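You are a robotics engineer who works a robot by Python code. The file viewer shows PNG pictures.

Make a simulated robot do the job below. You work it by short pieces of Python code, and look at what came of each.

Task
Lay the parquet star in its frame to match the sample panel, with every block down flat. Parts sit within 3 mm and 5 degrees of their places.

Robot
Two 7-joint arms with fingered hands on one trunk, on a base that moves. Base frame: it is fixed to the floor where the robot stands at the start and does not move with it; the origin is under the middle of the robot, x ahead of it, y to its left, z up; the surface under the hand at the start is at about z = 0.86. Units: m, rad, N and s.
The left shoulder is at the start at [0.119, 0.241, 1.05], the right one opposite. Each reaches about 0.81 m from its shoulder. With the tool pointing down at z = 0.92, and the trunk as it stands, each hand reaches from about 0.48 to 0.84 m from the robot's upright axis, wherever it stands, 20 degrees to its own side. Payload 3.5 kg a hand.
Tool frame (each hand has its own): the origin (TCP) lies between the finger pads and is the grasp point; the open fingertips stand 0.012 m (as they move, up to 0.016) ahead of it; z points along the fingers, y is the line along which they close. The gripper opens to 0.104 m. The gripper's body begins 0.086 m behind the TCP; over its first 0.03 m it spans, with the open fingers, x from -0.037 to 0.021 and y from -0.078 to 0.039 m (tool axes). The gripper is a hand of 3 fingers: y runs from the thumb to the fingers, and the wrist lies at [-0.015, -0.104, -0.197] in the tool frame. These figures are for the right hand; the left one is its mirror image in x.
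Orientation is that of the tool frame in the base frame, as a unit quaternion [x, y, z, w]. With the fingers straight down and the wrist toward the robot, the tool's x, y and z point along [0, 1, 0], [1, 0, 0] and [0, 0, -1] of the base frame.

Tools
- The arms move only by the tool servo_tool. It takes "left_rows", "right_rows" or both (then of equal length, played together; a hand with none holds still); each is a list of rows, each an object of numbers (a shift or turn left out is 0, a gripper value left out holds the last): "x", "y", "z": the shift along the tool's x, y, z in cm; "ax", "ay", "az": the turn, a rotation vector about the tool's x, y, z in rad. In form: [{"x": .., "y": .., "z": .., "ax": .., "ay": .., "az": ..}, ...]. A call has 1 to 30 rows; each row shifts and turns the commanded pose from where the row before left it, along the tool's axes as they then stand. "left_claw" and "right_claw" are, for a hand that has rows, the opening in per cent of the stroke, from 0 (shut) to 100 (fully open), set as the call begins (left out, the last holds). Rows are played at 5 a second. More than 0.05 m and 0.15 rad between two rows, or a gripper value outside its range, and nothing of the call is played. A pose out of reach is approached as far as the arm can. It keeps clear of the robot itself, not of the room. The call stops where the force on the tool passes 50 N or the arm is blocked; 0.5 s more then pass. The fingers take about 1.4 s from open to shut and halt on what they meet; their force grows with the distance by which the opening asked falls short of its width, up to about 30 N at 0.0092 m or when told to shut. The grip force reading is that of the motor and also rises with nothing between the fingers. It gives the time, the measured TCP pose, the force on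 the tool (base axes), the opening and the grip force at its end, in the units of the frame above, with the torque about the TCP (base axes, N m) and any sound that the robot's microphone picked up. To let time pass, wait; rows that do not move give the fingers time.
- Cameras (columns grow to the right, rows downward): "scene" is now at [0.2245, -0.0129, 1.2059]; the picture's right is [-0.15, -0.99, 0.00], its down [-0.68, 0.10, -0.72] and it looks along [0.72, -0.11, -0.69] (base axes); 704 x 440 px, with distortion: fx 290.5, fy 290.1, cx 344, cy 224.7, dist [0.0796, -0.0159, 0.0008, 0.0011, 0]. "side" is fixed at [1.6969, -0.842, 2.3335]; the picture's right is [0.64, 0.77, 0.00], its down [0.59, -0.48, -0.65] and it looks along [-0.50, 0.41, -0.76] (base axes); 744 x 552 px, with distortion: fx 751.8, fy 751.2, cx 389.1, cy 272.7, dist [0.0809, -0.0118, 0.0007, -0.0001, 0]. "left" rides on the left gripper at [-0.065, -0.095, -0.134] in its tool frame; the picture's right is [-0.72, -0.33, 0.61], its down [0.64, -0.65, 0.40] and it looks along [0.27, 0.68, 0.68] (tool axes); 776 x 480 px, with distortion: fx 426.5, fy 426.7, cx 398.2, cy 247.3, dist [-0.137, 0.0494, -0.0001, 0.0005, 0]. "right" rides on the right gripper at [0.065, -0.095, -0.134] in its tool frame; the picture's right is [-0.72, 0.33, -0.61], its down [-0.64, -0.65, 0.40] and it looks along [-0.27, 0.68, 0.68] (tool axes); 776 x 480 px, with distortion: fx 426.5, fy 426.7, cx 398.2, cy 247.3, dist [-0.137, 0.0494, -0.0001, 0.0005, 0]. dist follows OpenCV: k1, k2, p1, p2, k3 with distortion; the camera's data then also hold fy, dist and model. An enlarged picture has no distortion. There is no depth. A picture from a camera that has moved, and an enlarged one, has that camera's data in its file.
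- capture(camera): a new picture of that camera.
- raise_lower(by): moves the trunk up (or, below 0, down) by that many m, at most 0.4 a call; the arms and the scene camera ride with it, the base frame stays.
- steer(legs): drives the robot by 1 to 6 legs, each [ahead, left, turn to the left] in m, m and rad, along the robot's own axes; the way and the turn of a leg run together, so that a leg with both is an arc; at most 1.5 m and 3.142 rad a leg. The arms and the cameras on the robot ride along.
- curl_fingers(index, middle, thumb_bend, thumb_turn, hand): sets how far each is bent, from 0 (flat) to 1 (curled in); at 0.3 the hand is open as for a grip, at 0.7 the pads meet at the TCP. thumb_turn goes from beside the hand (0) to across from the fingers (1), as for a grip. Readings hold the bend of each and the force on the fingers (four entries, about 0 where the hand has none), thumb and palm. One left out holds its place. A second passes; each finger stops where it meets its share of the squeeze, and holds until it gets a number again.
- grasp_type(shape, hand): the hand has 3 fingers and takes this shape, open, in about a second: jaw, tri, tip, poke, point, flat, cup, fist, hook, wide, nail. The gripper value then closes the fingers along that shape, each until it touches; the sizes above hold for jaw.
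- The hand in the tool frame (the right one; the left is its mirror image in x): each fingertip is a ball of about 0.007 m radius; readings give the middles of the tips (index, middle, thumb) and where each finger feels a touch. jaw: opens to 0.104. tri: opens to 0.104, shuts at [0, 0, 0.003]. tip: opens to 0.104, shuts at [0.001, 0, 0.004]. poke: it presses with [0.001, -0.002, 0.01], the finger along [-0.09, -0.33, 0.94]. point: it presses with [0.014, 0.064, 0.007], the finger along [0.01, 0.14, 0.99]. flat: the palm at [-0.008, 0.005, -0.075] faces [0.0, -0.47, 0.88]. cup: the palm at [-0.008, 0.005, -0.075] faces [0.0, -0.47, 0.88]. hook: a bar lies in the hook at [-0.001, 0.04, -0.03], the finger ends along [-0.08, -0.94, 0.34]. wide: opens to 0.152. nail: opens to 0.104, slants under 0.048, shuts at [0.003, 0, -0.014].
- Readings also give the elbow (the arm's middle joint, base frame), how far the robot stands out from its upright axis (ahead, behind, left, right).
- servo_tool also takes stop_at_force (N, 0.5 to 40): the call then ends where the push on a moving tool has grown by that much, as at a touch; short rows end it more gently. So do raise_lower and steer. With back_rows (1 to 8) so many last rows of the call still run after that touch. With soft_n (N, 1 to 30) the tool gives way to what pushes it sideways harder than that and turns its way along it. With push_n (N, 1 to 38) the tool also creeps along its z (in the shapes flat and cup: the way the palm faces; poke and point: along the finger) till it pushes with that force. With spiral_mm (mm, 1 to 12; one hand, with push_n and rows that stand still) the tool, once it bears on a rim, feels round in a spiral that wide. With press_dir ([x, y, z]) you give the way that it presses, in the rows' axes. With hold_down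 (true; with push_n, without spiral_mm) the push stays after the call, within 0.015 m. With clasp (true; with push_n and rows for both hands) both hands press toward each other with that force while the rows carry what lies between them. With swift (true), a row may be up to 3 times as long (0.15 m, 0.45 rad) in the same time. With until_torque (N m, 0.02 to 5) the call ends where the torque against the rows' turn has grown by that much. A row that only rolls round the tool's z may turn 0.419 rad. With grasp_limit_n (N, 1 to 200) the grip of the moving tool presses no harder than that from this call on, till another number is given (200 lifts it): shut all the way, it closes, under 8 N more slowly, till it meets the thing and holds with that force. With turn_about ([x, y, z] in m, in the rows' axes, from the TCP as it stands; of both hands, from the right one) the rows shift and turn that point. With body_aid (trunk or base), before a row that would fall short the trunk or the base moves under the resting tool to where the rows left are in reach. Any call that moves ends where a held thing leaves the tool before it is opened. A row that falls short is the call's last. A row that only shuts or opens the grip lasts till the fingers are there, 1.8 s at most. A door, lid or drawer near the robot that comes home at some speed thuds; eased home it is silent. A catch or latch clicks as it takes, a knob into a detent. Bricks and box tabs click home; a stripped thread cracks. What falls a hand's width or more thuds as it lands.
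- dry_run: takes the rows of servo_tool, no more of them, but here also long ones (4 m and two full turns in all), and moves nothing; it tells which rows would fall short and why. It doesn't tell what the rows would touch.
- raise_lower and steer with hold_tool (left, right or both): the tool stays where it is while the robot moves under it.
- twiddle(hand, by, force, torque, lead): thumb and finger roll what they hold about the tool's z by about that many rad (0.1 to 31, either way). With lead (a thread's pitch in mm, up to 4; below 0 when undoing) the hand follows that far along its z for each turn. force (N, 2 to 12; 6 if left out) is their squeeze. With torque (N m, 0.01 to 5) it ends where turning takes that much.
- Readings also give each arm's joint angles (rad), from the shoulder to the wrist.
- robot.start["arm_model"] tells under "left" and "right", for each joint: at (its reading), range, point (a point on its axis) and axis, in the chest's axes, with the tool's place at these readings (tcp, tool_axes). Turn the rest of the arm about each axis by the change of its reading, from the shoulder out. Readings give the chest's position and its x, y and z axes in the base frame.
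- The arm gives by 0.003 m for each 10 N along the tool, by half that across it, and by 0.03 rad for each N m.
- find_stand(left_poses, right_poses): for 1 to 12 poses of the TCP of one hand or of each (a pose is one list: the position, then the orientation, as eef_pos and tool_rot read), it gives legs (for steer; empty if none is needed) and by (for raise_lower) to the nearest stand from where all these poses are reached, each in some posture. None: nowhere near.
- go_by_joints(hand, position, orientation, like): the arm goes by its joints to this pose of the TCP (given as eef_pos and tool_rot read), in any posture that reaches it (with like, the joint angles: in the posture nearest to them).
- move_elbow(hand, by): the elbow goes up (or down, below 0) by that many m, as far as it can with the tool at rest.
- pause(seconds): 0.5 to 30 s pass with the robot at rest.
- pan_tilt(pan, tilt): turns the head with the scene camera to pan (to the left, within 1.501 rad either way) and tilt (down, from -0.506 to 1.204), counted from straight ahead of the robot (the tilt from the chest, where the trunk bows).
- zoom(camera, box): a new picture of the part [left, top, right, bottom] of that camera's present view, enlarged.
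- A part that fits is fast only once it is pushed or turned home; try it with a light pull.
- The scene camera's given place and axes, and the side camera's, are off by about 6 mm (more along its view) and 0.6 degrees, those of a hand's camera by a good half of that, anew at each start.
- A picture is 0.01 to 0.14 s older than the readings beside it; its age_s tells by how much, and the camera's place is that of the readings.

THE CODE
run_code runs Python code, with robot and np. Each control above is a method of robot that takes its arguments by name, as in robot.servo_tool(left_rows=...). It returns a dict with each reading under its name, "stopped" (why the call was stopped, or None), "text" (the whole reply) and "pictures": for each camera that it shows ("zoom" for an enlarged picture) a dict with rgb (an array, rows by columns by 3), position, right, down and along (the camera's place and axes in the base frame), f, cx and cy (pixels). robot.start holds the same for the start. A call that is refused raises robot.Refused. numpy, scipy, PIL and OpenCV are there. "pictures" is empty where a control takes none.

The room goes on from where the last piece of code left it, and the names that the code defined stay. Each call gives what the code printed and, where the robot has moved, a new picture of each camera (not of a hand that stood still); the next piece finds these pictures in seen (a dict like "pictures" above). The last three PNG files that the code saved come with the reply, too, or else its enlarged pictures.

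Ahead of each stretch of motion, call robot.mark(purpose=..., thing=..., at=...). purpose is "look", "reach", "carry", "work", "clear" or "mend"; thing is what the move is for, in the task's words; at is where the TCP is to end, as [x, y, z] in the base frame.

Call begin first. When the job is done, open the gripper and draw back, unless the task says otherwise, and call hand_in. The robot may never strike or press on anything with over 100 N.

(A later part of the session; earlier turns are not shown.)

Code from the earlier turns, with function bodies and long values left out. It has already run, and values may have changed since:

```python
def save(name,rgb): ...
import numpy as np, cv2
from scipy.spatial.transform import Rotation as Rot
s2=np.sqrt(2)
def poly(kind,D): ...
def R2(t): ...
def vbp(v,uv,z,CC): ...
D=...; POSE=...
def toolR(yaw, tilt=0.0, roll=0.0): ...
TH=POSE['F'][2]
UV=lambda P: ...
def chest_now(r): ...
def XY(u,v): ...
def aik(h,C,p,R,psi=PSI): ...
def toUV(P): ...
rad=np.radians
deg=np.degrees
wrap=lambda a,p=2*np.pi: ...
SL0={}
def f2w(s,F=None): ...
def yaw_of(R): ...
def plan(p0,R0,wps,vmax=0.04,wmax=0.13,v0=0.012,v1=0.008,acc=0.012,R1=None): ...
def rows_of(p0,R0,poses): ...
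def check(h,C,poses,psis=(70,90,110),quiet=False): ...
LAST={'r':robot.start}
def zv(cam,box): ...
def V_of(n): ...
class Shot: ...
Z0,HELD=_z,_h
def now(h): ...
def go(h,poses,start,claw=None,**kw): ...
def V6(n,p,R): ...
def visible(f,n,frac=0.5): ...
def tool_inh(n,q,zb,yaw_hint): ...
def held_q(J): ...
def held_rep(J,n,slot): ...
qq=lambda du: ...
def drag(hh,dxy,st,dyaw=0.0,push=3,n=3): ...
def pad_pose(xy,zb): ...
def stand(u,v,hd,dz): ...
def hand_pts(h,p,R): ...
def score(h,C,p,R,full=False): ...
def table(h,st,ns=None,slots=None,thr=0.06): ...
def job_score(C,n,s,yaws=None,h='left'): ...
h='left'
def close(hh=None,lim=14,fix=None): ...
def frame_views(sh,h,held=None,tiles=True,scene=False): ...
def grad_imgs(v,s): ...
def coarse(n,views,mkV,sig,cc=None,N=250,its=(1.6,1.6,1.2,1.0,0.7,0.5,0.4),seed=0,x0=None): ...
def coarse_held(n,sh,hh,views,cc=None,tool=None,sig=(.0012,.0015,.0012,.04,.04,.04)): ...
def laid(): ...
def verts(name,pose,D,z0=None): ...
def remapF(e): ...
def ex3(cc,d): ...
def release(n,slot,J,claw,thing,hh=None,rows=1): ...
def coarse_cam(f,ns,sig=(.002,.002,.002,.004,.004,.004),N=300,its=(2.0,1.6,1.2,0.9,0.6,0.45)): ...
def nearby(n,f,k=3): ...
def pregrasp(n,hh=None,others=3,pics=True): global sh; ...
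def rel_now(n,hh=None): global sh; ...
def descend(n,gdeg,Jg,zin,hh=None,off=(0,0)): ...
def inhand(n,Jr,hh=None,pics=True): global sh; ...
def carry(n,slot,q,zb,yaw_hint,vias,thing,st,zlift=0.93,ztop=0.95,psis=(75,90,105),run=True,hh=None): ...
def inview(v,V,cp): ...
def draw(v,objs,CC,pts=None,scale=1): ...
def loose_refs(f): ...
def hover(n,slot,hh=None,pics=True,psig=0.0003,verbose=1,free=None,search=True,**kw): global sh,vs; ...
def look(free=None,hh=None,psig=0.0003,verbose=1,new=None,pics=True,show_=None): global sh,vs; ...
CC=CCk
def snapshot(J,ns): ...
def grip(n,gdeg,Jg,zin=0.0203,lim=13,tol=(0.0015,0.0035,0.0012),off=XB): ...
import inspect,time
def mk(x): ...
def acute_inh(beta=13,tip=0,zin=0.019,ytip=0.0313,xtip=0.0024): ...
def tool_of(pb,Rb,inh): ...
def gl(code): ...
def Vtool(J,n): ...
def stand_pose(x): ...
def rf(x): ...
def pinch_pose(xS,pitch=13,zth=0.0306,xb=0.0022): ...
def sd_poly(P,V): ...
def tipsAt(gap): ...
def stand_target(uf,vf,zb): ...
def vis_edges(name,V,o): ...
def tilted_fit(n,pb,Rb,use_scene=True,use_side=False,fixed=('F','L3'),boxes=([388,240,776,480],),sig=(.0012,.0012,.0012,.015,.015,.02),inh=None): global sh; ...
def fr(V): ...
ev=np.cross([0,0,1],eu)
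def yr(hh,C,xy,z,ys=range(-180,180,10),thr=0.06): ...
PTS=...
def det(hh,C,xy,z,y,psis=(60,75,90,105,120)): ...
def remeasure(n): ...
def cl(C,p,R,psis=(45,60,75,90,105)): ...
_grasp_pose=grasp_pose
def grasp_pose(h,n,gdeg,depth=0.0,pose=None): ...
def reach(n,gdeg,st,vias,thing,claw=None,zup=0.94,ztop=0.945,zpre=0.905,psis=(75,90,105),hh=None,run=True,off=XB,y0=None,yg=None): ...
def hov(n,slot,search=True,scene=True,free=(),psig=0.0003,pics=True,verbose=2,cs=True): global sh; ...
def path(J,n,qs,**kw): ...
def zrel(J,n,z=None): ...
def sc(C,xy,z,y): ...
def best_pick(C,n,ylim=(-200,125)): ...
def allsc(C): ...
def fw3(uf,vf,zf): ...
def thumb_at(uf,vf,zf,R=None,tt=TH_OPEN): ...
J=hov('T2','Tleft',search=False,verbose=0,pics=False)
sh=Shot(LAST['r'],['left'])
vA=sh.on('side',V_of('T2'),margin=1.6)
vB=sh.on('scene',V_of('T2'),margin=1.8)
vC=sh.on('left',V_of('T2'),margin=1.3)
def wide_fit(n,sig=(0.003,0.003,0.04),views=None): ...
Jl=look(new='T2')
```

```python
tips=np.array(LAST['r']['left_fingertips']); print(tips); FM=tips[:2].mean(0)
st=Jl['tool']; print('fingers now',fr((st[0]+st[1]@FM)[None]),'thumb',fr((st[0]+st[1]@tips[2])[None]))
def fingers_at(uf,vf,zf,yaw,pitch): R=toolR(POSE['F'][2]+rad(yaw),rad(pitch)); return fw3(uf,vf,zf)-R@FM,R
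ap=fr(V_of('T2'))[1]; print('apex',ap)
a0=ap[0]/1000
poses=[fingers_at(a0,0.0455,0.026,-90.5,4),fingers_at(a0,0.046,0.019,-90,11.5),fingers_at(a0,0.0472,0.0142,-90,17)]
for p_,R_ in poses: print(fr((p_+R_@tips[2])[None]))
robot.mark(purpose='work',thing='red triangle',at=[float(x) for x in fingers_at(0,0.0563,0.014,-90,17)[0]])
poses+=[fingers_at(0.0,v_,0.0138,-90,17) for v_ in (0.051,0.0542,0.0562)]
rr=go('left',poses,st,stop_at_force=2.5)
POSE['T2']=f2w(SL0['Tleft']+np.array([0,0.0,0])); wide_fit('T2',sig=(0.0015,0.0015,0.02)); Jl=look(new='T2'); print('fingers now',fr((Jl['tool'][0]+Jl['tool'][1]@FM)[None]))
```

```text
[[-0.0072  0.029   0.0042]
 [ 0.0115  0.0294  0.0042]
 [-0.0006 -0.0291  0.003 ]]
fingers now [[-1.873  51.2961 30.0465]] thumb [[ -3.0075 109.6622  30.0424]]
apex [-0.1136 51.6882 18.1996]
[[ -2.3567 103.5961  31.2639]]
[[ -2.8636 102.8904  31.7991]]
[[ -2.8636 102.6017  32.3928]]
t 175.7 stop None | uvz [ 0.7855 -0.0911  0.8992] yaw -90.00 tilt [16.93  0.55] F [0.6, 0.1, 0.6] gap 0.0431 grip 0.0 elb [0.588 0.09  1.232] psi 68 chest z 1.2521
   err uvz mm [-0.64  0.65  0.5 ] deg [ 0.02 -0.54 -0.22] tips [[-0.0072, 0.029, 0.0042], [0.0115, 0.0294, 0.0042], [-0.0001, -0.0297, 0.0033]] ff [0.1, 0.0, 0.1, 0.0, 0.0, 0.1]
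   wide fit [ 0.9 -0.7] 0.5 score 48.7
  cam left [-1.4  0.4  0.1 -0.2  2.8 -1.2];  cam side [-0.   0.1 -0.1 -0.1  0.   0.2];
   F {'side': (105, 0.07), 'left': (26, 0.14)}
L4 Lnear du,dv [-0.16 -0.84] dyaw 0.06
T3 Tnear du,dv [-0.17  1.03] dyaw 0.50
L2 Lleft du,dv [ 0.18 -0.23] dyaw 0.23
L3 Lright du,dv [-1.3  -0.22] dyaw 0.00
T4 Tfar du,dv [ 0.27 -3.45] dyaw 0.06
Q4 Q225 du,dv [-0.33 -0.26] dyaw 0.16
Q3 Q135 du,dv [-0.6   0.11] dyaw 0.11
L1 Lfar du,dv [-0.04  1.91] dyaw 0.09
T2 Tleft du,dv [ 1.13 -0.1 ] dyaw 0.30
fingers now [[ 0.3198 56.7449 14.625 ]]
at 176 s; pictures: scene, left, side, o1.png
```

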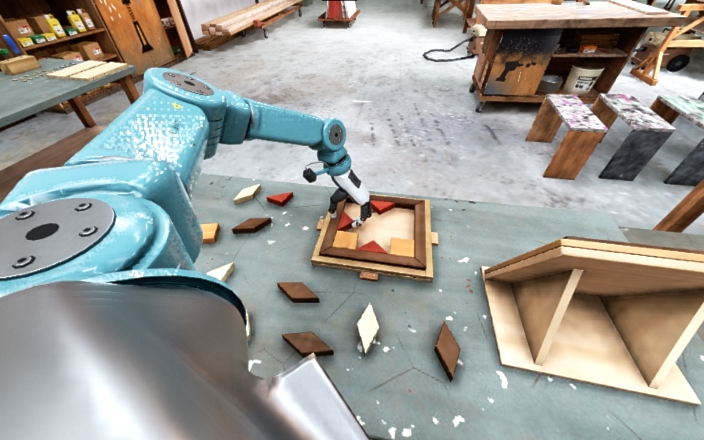

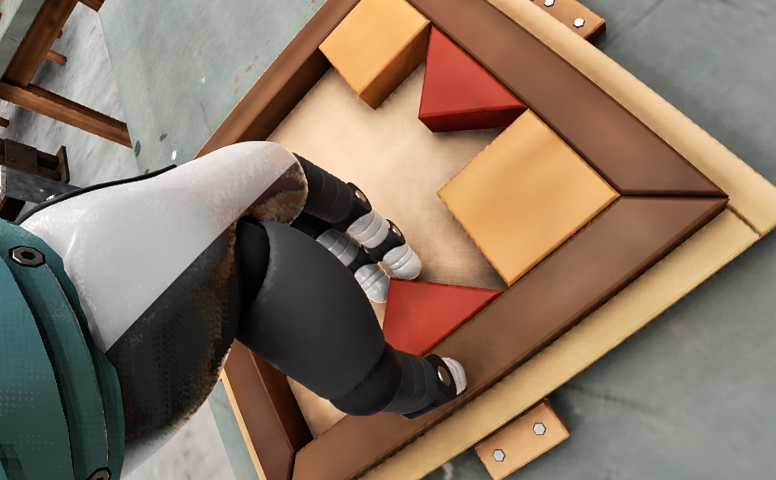

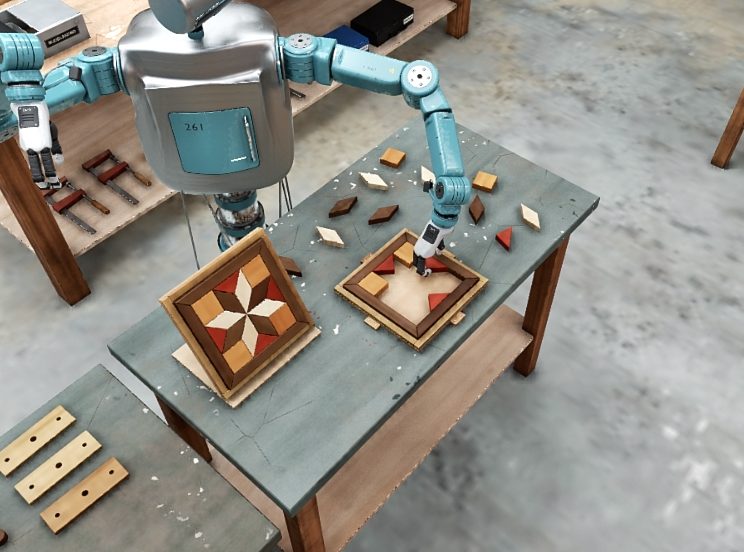

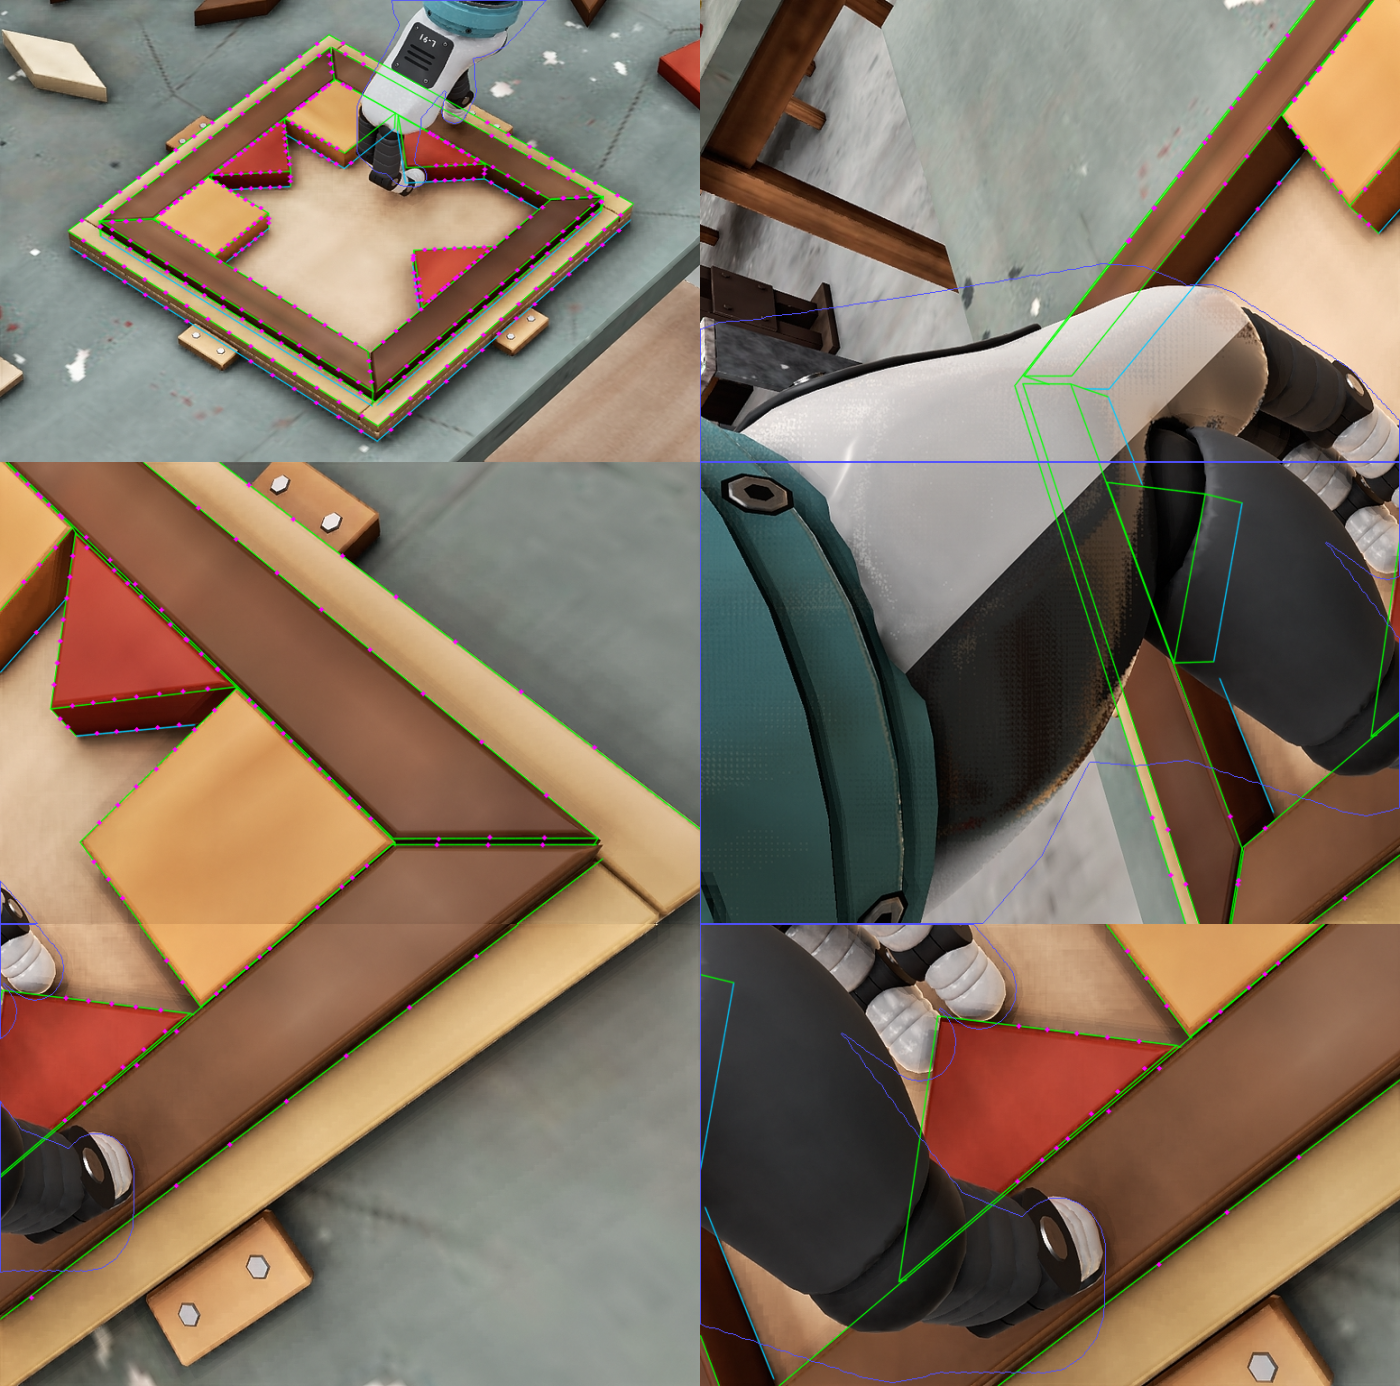

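```python
from scipy.optimize import minimize
PT=poly('T',D)
def support(kind):
    if kind=='vert': return PT*0.97,np.ones(3)/3
    g_=np.array([[a,b] for a in np.linspace(-.038,.038,21) for b in np.linspace(-.0125,.025,11)]); g_=g_[np.abs(g_[:,0])<PT[1,1]-g_[:,1]]; g_-=g_.mean(0)
    if kind=='mid': return np.vstack([PT*0.97,[[0,0]]]),np.ones(4)/4
    return g_,np.ones(len(g_))/len(g_)
def sim(pose,pathxy,kind,mu,rad_):
    S,Wt=support(kind); pose=np.array(pose,float); lost=0
    def diss(t): return (Wt*np.sqrt((t[0]-t[2]*S[:,1])**2+(t[1]+t[2]*S[:,0])**2+1e-14)).sum()
    for k in range(1,len(pathxy)):
        R=R2(pose[2]); c=(pathxy[k]-pose[:2])@R; dv=(pathxy[k]-pathxy[k-1])@R
        best=None
        for i in range(3):
            a,b=PT[i],PT[(i+1)%3]; t=np.clip((c-a)@(b-a)/((b-a)@(b-a)),0,1); q=a+t*(b-a); d=np.linalg.norm(c-q)
            if best is None or d<best[0]: best=(d,q)
        d,q=best; pen=rad_-d
        if pen<=0: continue
        n=(q-c)/d; tg=np.array([-n[1],n[0]]); vt=dv@tg
        def twist(f):  # least dissipation for unit work along f
            w=np.r_[f,q[0]*f[1]-q[1]*f[0]]; sc_=np.array([1,1,1/0.03]); ws=w*sc_; B=np.linalg.svd(ws[None])[2][1:]; t0=ws/(ws@ws)
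            r_=minimize(lambda z:diss((t0+z@B)*sc_),[0,0],method='Nelder-Mead',options=dict(xatol=1e-3,fatol=1e-6,initial_simplex=[[0,0],[.5,0],[0,.5]])); t=(t0+r_.x@B)*sc_
            vq=np.array([t[0]-t[2]*q[1],t[1]+t[2]*q[0]]); t=t*pen/max(vq@n,1e-3); return t,(vq@tg)/max(vq@n,1e-3)*pen
        tp,vp=twist(n+mu*tg); tm,vm=twist(n-mu*tg)
        t=tp if vt>=vp else tm if vt<=vm else tm+(tp-tm)*(vt-vm)/(vp-vm)
        pose+=np.r_[R@t[:2],t[2]]
    return pose
def arc(x0,rr_,sweep,lead=0.012,ang0=0,ds=0.002):
    """finger centre in block axes: starts below the long side at x0, heads along +y, curves left"""
    p=np.array([x0,PT[0,1]-0.008-lead]); a=np.pi/2+rad(ang0); out=[p.copy()]
    for _ in range(int(lead/ds)): p=p+ds*np.array([np.cos(a),np.sin(a)]); out.append(p)
    for _ in range(int(rr_*rad(sweep)/ds)): a+=ds/rr_; p=p+ds*np.array([np.cos(a),np.sin(a)]); out.append(p)
    return np.array(out)
t0=time.time()
for x0_,rr_,sw in [(0.026,0.05,110),(0.026,0.04,120),(0.024,0.06,105),(0.022,0.045,120),(0.028,0.035,125)]:
    P_=arc(x0_,rr_,sw); out=[]
    for kind in ('vert','mid','uni'):
        for mu in (0.15,0.4):
            p=sim([0,0,0],P_,kind,mu,0.008); out.append((round(deg(p[2])),(p[:2]*1000).round().astype(int).tolist()))
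    print(x0_,rr_,sw,out,round(time.time()-t0))
```

```text
0.026 0.05 110 [(72, [-60, 32]), (71, [-62, 28]), (75, [-60, 31]), (74, [-62, 26]), (134, [-55, 11]), (131, [-53, 9])] 2
0.026 0.04 120 [(44, [-39, 36]), (42, [-43, 33]), (44, [-40, 36]), (42, [-43, 33]), (60, [-50, 26]), (74, [-55, 15])] 3
0.024 0.06 105 [(111, [-67, 22]), (107, [-68, 23]), (114, [-67, 21]), (112, [-67, 22]), (152, [-48, 12]), (156, [-51, 14])] 5
0.022 0.045 120 [(47, [-52, 41]), (47, [-57, 36]), (48, [-53, 40]), (48, [-58, 34]), (71, [-66, 24]), (91, [-67, 11])] 7
0.028 0.035 125 [(39, [-29, 32]), (37, [-31, 30]), (39, [-29, 32]), (37, [-31, 30]), (47, [-37, 27]), (52, [-43, 20])] 8
at 176 s; pictures: none, as the robot has not moved
```

```python
P_=arc(0.024,0.06,105); Pw=POSE['T1'][:2]+P_@R2(POSE['T1'][2]).T; print(UV(Pw[[0,len(Pw)//2,-1]]))
TT=np.array([0,-0.0475,0.0025])
def thumbW(xy,z,yaw,pitch=-5): R=toolR(TH+rad(yaw),rad(pitch)); return np.r_[xy,D['zt']+z]-R@TT,R
sweep=[thumbW(Pw[i],0.0128,-15-22*i/(len(Pw)-1)) for i in np.linspace(0,len(Pw)-1,11).round().astype(int)]
check('left',stand(0.112,-0.1824,-41.8,0.148),sweep,psis=(60,75,90))
st=Jl['tool']; back=-0.003*ev
up=[(st[0]+back+[0,0,z_],st[1]) for z_ in (0.004,0.018,0.034)]
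robot.mark(purpose='clear',thing='red triangle',at=[float(x) for x in up[-1][0]])
rr=go('left',up,st); st=now('left')
top=(sweep[0][0]+[0,0,0.085],sweep[0][1])
poses=plan(*st,[np.r_[st[0][:2],0.96,yaw_of(st[1])],np.r_[top[0],yaw_of(top[1])]],v0=0.008,v1=0.008,acc=0.011,R1=top[1]); check('left',chest_now(LAST['r']),poses,psis=(60,75,90))
print([round(float(np.linalg.norm([r_['ax'],r_['ay'],r_['az']])),3) for r_ in rows_of(*st,poses)])
d=robot.dry_run(left_rows=rows_of(*st,poses))['text']; print(d[:300])
```

```text
[[0.8859 0.1516]
 [0.8473 0.1084]
 [0.8618 0.0528]]
11 rows; hand-sample 0.454; reach 0.521..0.565 margin [-1.69  0.65  0.66] arm clear [0.211 0.194 0.176]
t 176.8 stop None | uvz [ 0.7852 -0.096   0.9338] yaw -90.07 tilt [16.83  0.51] F [-0.5, 0.0, 0.1] gap 0.0431 grip 0.0 elb [0.584 0.1   1.242] psi 73 chest z 1.2521
   err uvz mm [-1.28 -1.76  0.32] deg [-0.17 -0.13 -0.09] tips [[-0.0072, 0.029, 0.0042], [0.0115, 0.0294, 0.0042], [-0.0001, -0.0297, 0.0033]] ff [0.1, 0.0, 0.1, 0.0, 0.0, 0.0]
14 rows; hand-sample 0.280; reach 0.496..0.562 margin [-0.14  0.6   0.7 ] arm clear [0.282 0.264 0.244]
[0.007, 0.05, 0.097, 0.129, 0.129, 0.129, 0.129, 0.129, 0.129, 0.129, 0.129, 0.097, 0.061, 0.026]
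every row is in reach
left fingertips at the last pose, as now bent (base frame): [[0.925, 0.284, 0.96], [0.927, 0.302, 0.96], [0.867, 0.296, 0.956]]
at 177 s; pictures: scene, left, side
```

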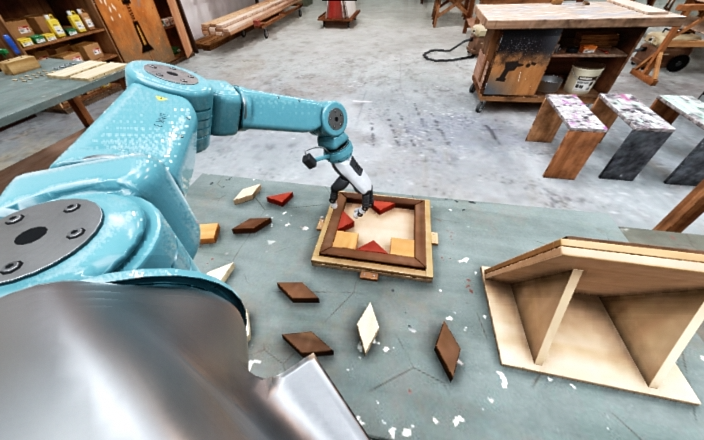

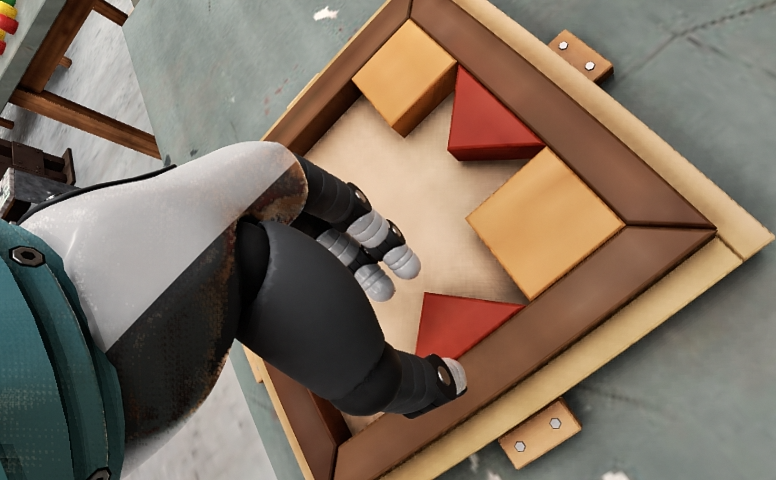

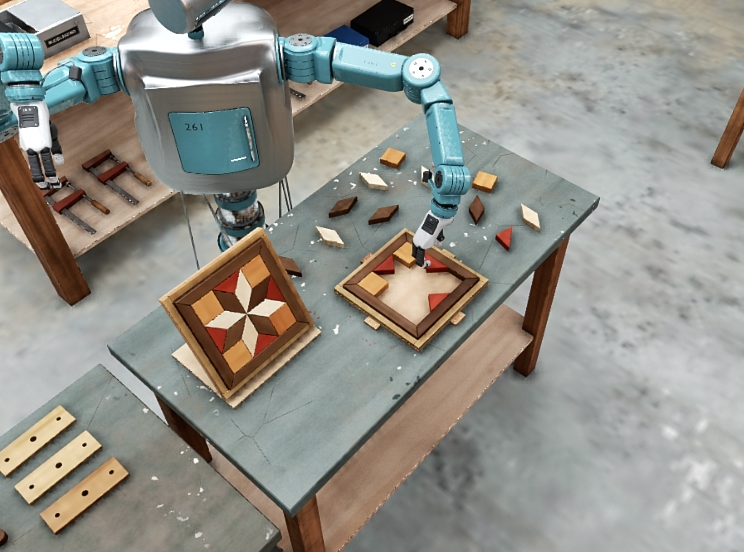

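```python
robot.mark(purpose='reach',thing='red triangle',at=[float(x) for x in sweep[0][0]])
rr=go('left',poses,st,claw=77)
rr=robot.raise_lower(by=-0.052); LAST['r']=rr; print(rr['time'],rr['stopped'],rr['chest position'],toUV(np.array(rr['left_eef_pos'])),rr['left_fingertips'])
Jg=pregrasp('T1')
```

```text
t 180.1 stop None | uvz [0.9313 0.1416 0.9638] yaw -14.83 tilt [-4.94 -0.04] F [-0.1, 0.0, 0.1] gap 0.0796 grip 0.2 elb [0.558 0.14  1.231] psi 63 chest z 1.2576
   err uvz mm [-0.09  2.21 -0.92] deg [-0.03  0.07  0.17] tips [[-0.0055, 0.0474, 0.0035], [0.0114, 0.0473, 0.0038], [0.0, -0.0473, 0.0027]] ff [0.1, 0.1, 0.1, 0.0, 0.1, 0.0]
181.3 None [0.1772, -0.1835, 1.2038] [[0.9328 0.1418 0.9107]] [[-0.0055, 0.0474, 0.0035], [0.0114, 0.0473, 0.0038], [0.0, -0.0473, 0.0027]]
  cam left [ 0.1 -0.3 -0.5 -1.8  3.9 -0.4];
   T1 {'left': (26, 0.04)}
   T1 coarse [ 0.9  0.1 -0.7 -0.2  0.9 -0.1] moved [0.02 0.02] 0.00 tool [0.9301 0.1409 0.9098] cam [0.9309 0.1414 0.91  ] eef [0.9328 0.1418 0.9107]
at 181 s; pictures: scene, right, left, side, o1.png
```

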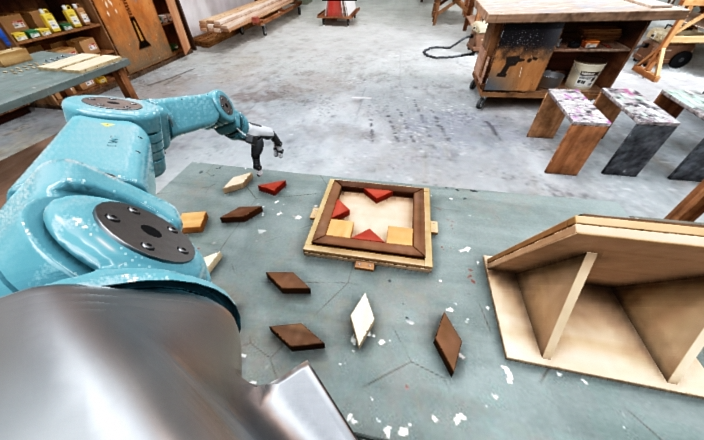

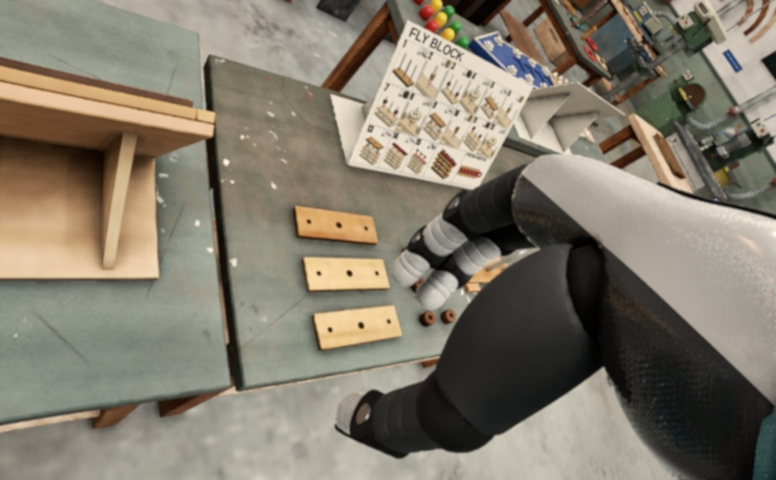

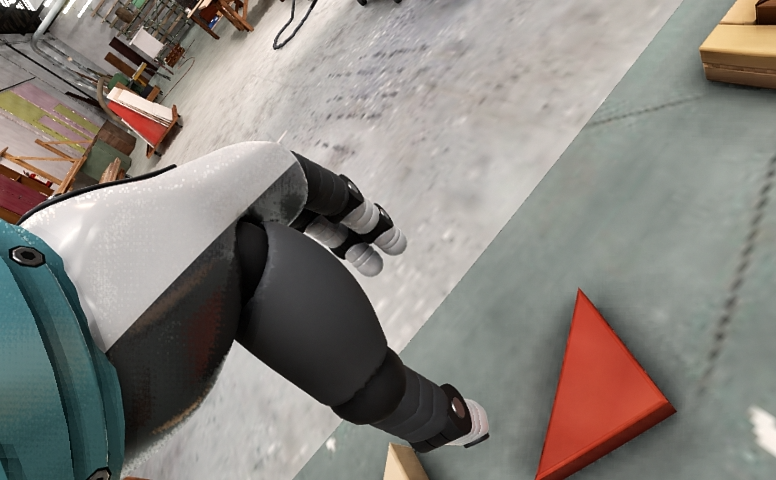

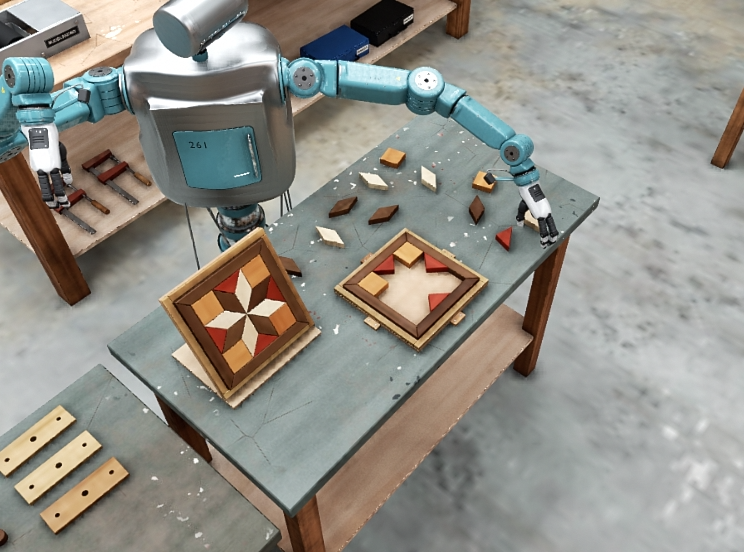

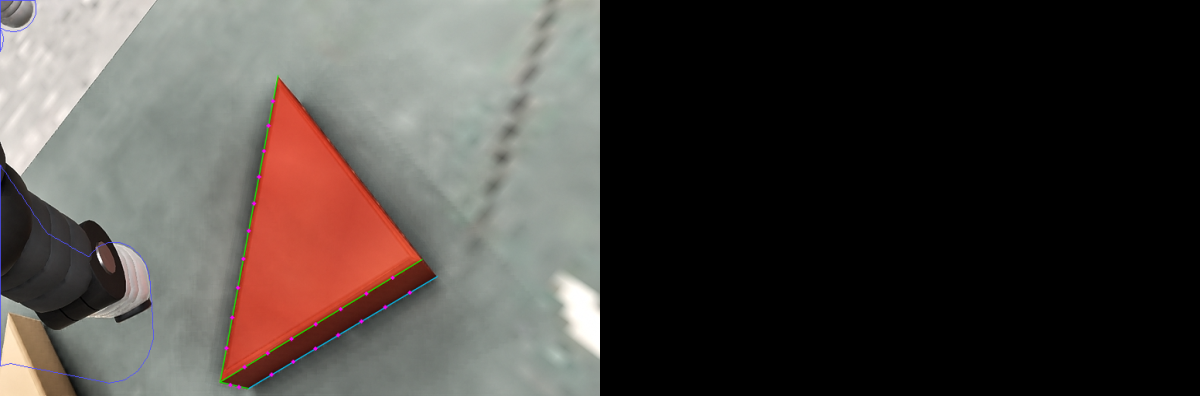

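```python
st=Jg['tool']; s0=sweep[0]
poses=[(np.r_[s0[0][:2],st[0][2]-0.009],s0[1]),(s0[0]+[0,0,0.010],s0[1]),(s0[0]+[0,0,0.002],s0[1])]+sweep[1:]
print(robot.dry_run(left_rows=rows_of(*st,poses))['text'][:200])
robot.mark(purpose='work',thing='red triangle',at=[float(x) for x in sweep[-1][0]])
rr=go('left',poses,st)
vA=zv('side',[465,205,555,280]); save('a.png',vA['rgb'])
```

```text
every row is in reach
left fingertips at the last pose, as now bent (base frame): [[0.925, 0.146, 0.88], [0.933, 0.162, 0.881], [0.844, 0.195, 0.872]]
t 184.4 stop None | uvz [0.9004 0.024  0.8792] yaw -36.78 tilt [-5.41  0.33] F [0.0, 0.2, -0.4] gap 0.0797 grip 0.0 elb [0.55  0.149 1.161] psi 75 chest z 1.2036
   err uvz mm [ 1.   -0.45 -0.52] deg [ 0.11 -0.52  0.25] tips [[-0.0055, 0.0474, 0.0035], [0.0114, 0.0473, 0.0038], [0.0, -0.0473, 0.0027]] ff [0.0, 0.1, 0.0, 0.0, 0.1, 0.0]
at 184 s; pictures: scene, left, side, a.png
```

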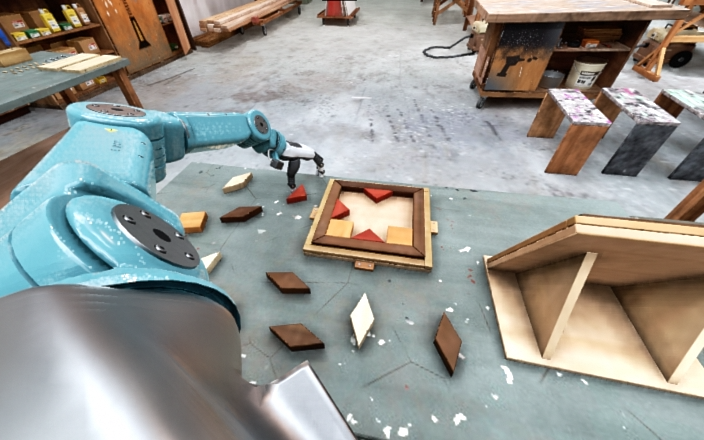

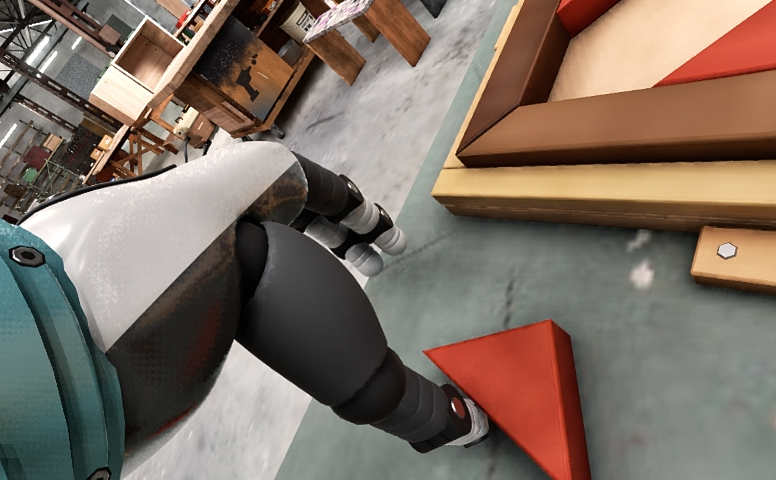

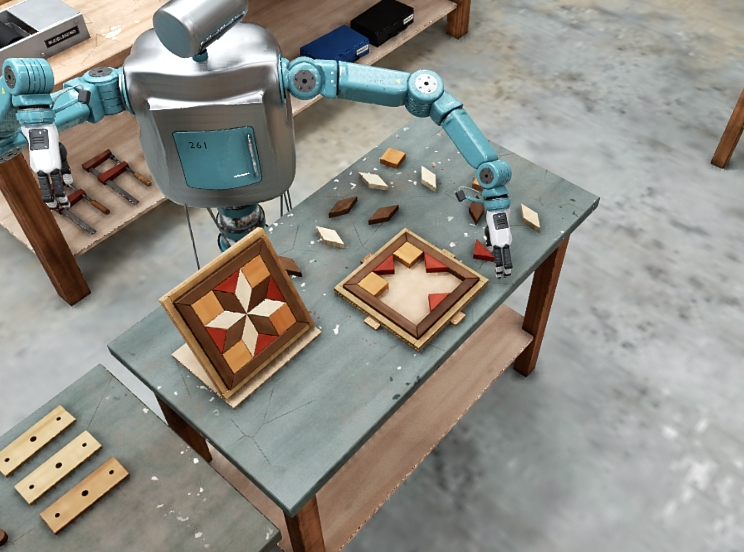

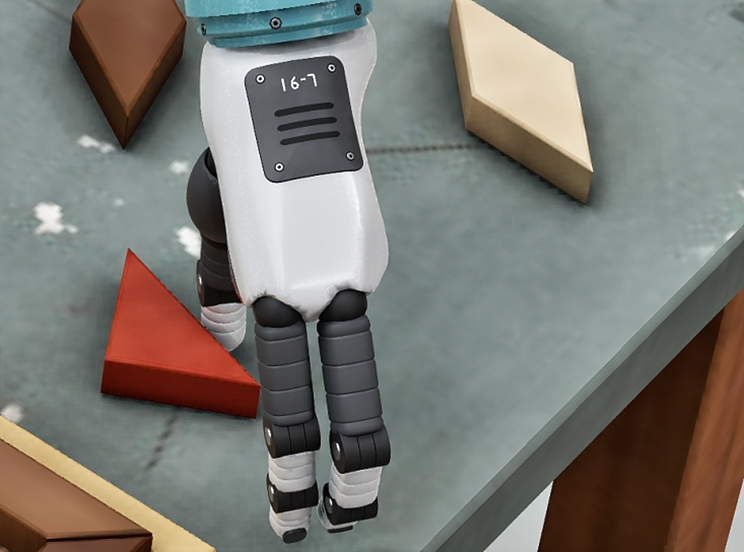

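```python
Vp=np.array([vbp(vA,np.array([uv_]),D['zt']+D['h'],CC)[0] for uv_ in [(129,249),(104,361),(260,387)]]); print(toUV(Vp))
c_=Vp.mean(0); a_=Vp[1]-c_; POSE['T1']=np.r_[c_[:2],np.arctan2(a_[1],a_[0])-np.pi/2]
wide_fit('T1',sig=(0.001,0.001,0.02)); Jg=pregrasp('T1')
print(UV(POSE['T1'][:2]),'apex dir',deg(wrap(POSE['T1'][2]+np.pi/2-TH)))
C=chest_now(LAST['r']); print(yr('left',C,POSE['T1'][:2],0.882,ys=range(-130,130,10),thr=0.05))
tt=np.array(LAST['r']['left_fingertips'][2]); thW=Jg['tool'][0]+Jg['tool'][1]@tt; print('thumb in block',((thW[:2]-POSE['T1'][:2])@R2(POSE['T1'][2])*1000).round(1),(thW[2]-D['zt'])*1000)
```

```text
[[0.8179 0.0564 0.8785]
 [0.8435 0.0078 0.8785]
 [0.8919 0.0339 0.8785]]
   wide fit [-0.8  0.5] 0.4 score 82.9
  cam left [-1.1 -1.5 -0.5 -2.8  2.9 -0.6];
   L1 {'left': (16, 0.04)}
   T1 {'left': (27, 0.02)}
   T1 coarse [-0.3 -0.9 -0.3 -0.9 -1.4 -1.4] moved [0.02 0.06] -0.06 tool [0.9004 0.0234 0.8804] cam [0.9004 0.024  0.8792] eef [0.9026 0.0247 0.8798]
[[0.8503 0.0332]] apex dir -106.63516186670864
[(-80, 110)]
thumb in block [ -6.8 -21.1] 13.143723122245543
at 184 s; pictures: o1.png
```

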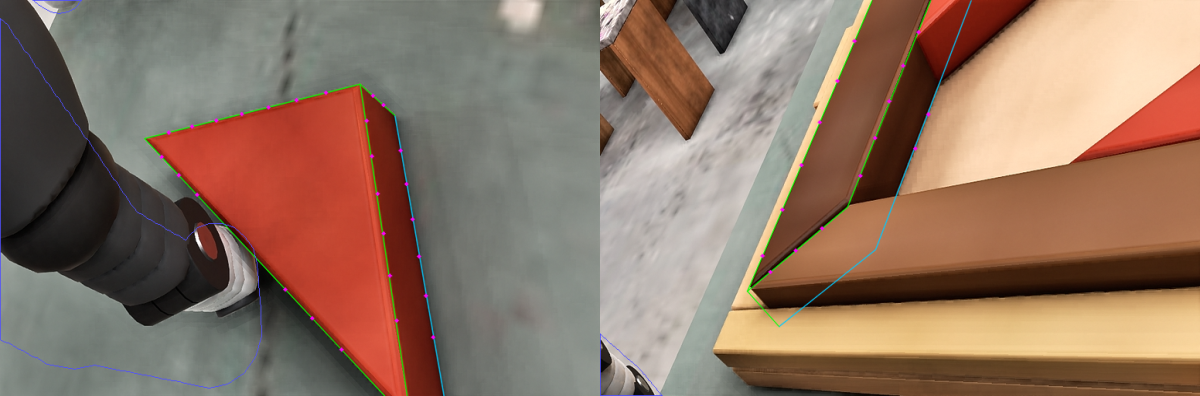

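```python
_support=support
def support(kind):
    if isinstance(kind,float): return PT*kind,np.ones(3)/3
    return _support(kind)
print('observed',((POSE['T1'][:2]-XY(0.8689,0.1146))@R2(TH+rad(119))*1000).round(1),44.4)
for k_ in (0.97,1.15,1.3,1.6):
    for mu in (0.02,0.2,0.5):
        p=sim([0,0,0],arc(0.024,0.06,105),k_,mu,0.0082); p2=sim([0,0,0],arc(0.021,0.06,105),k_,mu,0.0082); print(k_,mu,round(deg(p[2])),(p[:2]*1000).round(),'|',round(deg(p2[2])),(p2[:2]*1000).round())
```

```text
observed [-62.2  55.7] 44.4
0.97 0.02 110 [-68.  22.] | 108 [-72.  25.]
0.97 0.2 112 [-68.  22.] | 108 [-72.  25.]
0.97 0.5 100 [-70.  24.] | 91 [-75.  28.]
1.15 0.02 78 [-71.  42.] | 67 [-71.  49.]
1.15 0.2 91 [-72.  30.] | 90 [-75.  31.]
1.15 0.5 81 [-73.  30.] | 74 [-76.  33.]
1.3 0.02 57 [-64.  54.] | 45 [-59.  61.]
1.3 0.2 70 [-71.  42.] | 66 [-73.  45.]
1.3 0.5 67 [-73.  37.] | 63 [-76.  40.]
1.6 0.02 34 [-45.  65.] | 25 [-37.  68.]
1.6 0.2 47 [-61.  56.] | 42 [-60.  59.]
1.6 0.5 46 [-67.  50.] | 42 [-67.  52.]
at 184 s; pictures: none, as the robot has not moved
```

```python
g_,Rg,w_=_grasp_pose('left','T1',90); yA=yaw_of(Rg)
for dz in (0.148,0.11,0.08):
    C=stand(0.112,-0.1824,-41.8,dz)
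    for gam in (0,8):
        for roll in (0,-5,-10):
            R_=toolR(yA+rad(gam),0,rad(roll)); a=aik('left',C,g_,R_,psi=np.radians([60,75,90,105]))
            a2=aik('left',C,np.r_[PTS['Tright'][0],0.906],toolR(TH+rad(90+gam),0,rad(roll)),psi=np.radians([45,60,75,90]))
            print(dz,gam,roll,None if a is None else ('%.3f'%a[4],a[1].round(2)),'| slot',None if a2 is None else ('%.3f'%a2[4],a2[1].round(2)))
```

```text
0.148 0 0 None | slot ('0.561', array([0.17, 0.25, 0.15, 0.06]))
0.148 0 -5 None | slot ('0.548', array([0.15, 0.29, 0.17, 0.06]))
0.148 0 -10 None | slot ('0.535', array([0.13, 0.16, 0.18, 0.06]))
0.148 8 0 None | slot ('0.573', array([0.19, 0.2 , 0.12, 0.05]))
0.148 8 -5 None | slot ('0.561', array([0.17, 0.24, 0.14, 0.04]))
0.148 8 -10 None | slot ('0.550', array([0.15, 0.13, 0.14, 0.04]))
0.11 0 0 None | slot ('0.541', array([ 0.12,  0.21,  0.08, -0.04]))
0.11 0 -5 None | slot ('0.528', array([ 0.11,  0.23,  0.1 , -0.03]))
0.11 0 -10 None | slot ('0.514', array([ 0.1 ,  0.12,  0.12, -0.03]))
0.11 8 0 None | slot ('0.554', array([ 0.14,  0.16,  0.05, -0.06]))
0.11 8 -5 None | slot ('0.542', array([ 0.13,  0.18,  0.07, -0.05]))
0.11 8 -10 None | slot ('0.530', array([ 0.09,  0.06,  0.07, -0.05]))
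0.08 0 0 None | slot ('0.528', array([ 0.09,  0.17,  0.03, -0.11]))
0.08 0 -5 None | slot ('0.514', array([ 0.08,  0.2 ,  0.05, -0.1 ]))
0.08 0 -10 None | slot ('0.500', array([ 0.07,  0.09,  0.07, -0.09]))
0.08 8 0 ('0.575', array([0.19, 0.44, 0.38, 0.32])) | slot ('0.540', array([ 0.11,  0.13,  0.  , -0.12]))
0.08 8 -5 None | slot ('0.528', array([ 0.1 ,  0.14,  0.02, -0.12]))
0.08 8 -10 None | slot ('0.516', array([ 0.06,  0.03,  0.03, -0.11]))
at 184 s; pictures: none, as the robot has not moved
```

```python
def arc2(s_,rr_,length,lead=0.006,ds=0.002,r_f=0.007):
    tip,apx=PT[2],PT[1]; e_=(apx-tip)/np.linalg.norm(apx-tip); n_=np.array([-1,1])/s2
    p=tip+e_*s_+n_*(r_f+lead); a=-np.pi/4; out=[p.copy()]
    for _ in range(int(lead/ds)): p=p+ds*np.array([np.cos(a),np.sin(a)]); out.append(p)
    for _ in range(int(length/ds)): a+=ds/rr_; p=p+ds*np.array([np.cos(a),np.sin(a)]); out.append(p)
    return np.array(out)
for s_,rr_,ln in [(0.008,0.12,0.07),(0.008,0.09,0.08),(0.010,0.14,0.08),(0.012,0.2,0.08),(0.008,0.16,0.07),(0.012,0.4,0.08)]:
    out=[]
    for k_,mu in ((1.6,0.2),(1.3,0.02),(1.45,0.1),(0.97,0.2)):
        p=sim([0,0,0],arc2(s_,rr_,ln),k_,mu,0.007); out.append((round(deg(p[2])),UV(POSE['T1'][:2]+R2(POSE['T1'][2])@p[:2])[0].round(3).tolist()))
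    print(s_,rr_,ln,out)
```

```text
0.008 0.12 0.07 [(32, [0.805, 0.065]), (41, [0.809, 0.068]), (36, [0.807, 0.067]), (61, [0.813, 0.053])]
0.008 0.09 0.08 [(32, [0.795, 0.069]), (41, [0.799, 0.073]), (36, [0.798, 0.072]), (69, [0.802, 0.048])]
0.01 0.14 0.08 [(36, [0.797, 0.07]), (45, [0.801, 0.072]), (40, [0.799, 0.071]), (68, [0.807, 0.058])]
0.012 0.2 0.08 [(36, [0.801, 0.076]), (45, [0.803, 0.073]), (40, [0.803, 0.076]), (66, [0.809, 0.061])]
0.008 0.16 0.07 [(33, [0.808, 0.067]), (42, [0.811, 0.067]), (37, [0.81, 0.067]), (60, [0.816, 0.055])]
0.012 0.4 0.08 [(37, [0.807, 0.08]), (46, [0.808, 0.071]), (41, [0.807, 0.076]), (63, [0.814, 0.061])]
at 184 s; pictures: none, as the robot has not moved
```

```python
P2=arc2(0.010,0.3,0.05,lead=0.008); Pw=POSE['T1'][:2]+P2@R2(POSE['T1'][2]).T
MF=np.array(LAST['r']['left_fingertips'][1]); IX=np.array(LAST['r']['left_fingertips'][0])
def midW(xy,z,yaw,pitch): R=toolR(TH+rad(yaw),rad(pitch)); return np.r_[xy,D['zt']+z]-R@MF,R
st=Jg['tool']; m0=(st[0]+st[1]@MF); print(toUV(m0),UV(Pw[[0,-1]]))
poses=[midW(m0[:2]+(XY(0.001,0.005)-XY(0,0)),0.020,-37,0),midW(0.65*m0[:2]+0.35*Pw[0]+(XY(0,0.003)-XY(0,0)),0.017,-36,7),midW(0.25*m0[:2]+0.75*Pw[0],0.014,-35,12)]
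poses+=[midW(Pw[i],0.0135,-34+6*i/len(Pw),12) for i in np.linspace(1,len(Pw)-1,6).round().astype(int)]
for p_,R_ in poses:
    T_=p_+np.array([IX,MF,tt])@R_.T; print(toUV(T_).round(3).tolist(),(sd_poly(T_,V_of('T1'))*1000).round(0),(sd_poly(T_[2],V_of('B1'))*1000).round(0))
print(robot.dry_run(left_rows=rows_of(*st,poses))['text'][:200])
robot.mark(purpose='work',thing='red triangle',at=[float(x) for x in poses[-1][0]])
rr=go('left',poses,st)
p=sim([0,0,0],P2,1.45,0.1,0.007); POSE['T1']=np.r_[POSE['T1'][:2]+R2(POSE['T1'][2])@p[:2],POSE['T1'][2]+p[2]]; print('predicted',UV(POSE['T1'][:2]),deg(wrap(POSE['T1'][2]+np.pi/2-TH)))
wide_fit('T1',sig=(0.004,0.004,0.1)); Jg=pregrasp('T1'); print(UV(POSE['T1'][:2]),'apex dir',deg(wrap(POSE['T1'][2]+np.pi/2-TH)))
```

```text
[[0.9453 0.0042 0.881 ]] [[0.8894 0.0165]
 [0.8582 0.0653]]
[[0.936, -0.004, 0.881], [0.946, 0.009, 0.88], [0.864, 0.057, 0.881]] [56. 48. 14.] [72.]
[[0.916, -0.002, 0.878], [0.926, 0.012, 0.877], [0.843, 0.057, 0.89]] [44. 37. 11.] [52.]
[[0.894, -0.0, 0.875], [0.903, 0.013, 0.874], [0.821, 0.057, 0.895]] [32. 24. 17.] [30.]
[[0.879, 0.004, 0.874], [0.888, 0.018, 0.874], [0.805, 0.06, 0.895]] [21. 13. 16.] [27.]
[[0.874, 0.015, 0.874], [0.883, 0.029, 0.874], [0.799, 0.069, 0.895]] [ 9.  1. 16.] [23.]
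[[0.869, 0.023, 0.874], [0.878, 0.037, 0.874], [0.793, 0.076, 0.895]] [-0. -1. 16.] [20.]
[[0.863, 0.033, 0.874], [0.871, 0.048, 0.874], [0.786, 0.084, 0.895]] [-4.  7. 18.] [17.]
[[0.857, 0.041, 0.874], [0.865, 0.056, 0.874], [0.779, 0.091, 0.895]] [-4. 13. 22.] [16.]
[[0.85, 0.05, 0.874], [0.858, 0.065, 0.874], [0.771, 0.099, 0.895]] [ 4. 20. 27.] [16.]
every row is in reach
left fingertips at the last pose, as now bent (base frame): [[0.832, 0.192, 0.873], [0.837, 0.208, 0.873], [0.746, 0.228, 0.893]]
t 186.5 stop None | uvz [0.8139 0.0792 0.8855] yaw -28.27 tilt [11.48  0.24] F [0.6, 0.5, 0.0] gap 0.0797 grip 0.1 elb [0.523 0.177 1.227] psi 60 chest z 1.2036
   err uvz mm [ 1.15  2.45 -1.82] deg [ 0.05 -0.57 -0.12] tips [[-0.0055, 0.0474, 0.0035], [0.0114, 0.0473, 0.0038], [0.0, -0.0473, 0.0027]] ff [0.0, 0.0, 0.0, 0.0, 0.0, 0.1]
predicted [[0.8248 0.0616]] -79.93262899345791
   wide fit [ 2.  -3.6] 10.9 score 74.0
  cam left [ 0.2 -1.  -0.8 -1.9 -2.1  4.8];
   T1 {'left': (37, 0.06)}
   T1 coarse [-0.7 -0.3 -1.6  1.  -2.3 -0.8] moved [0.01 0.05] 0.02 tool [0.8138 0.0788 0.8866] cam [0.8139 0.0792 0.8855] eef [0.8159 0.0795 0.8848]
[[0.8268 0.058 ]] apex dir -69.02688429386463
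at 187 s; pictures: scene, left, side, o1.png
```

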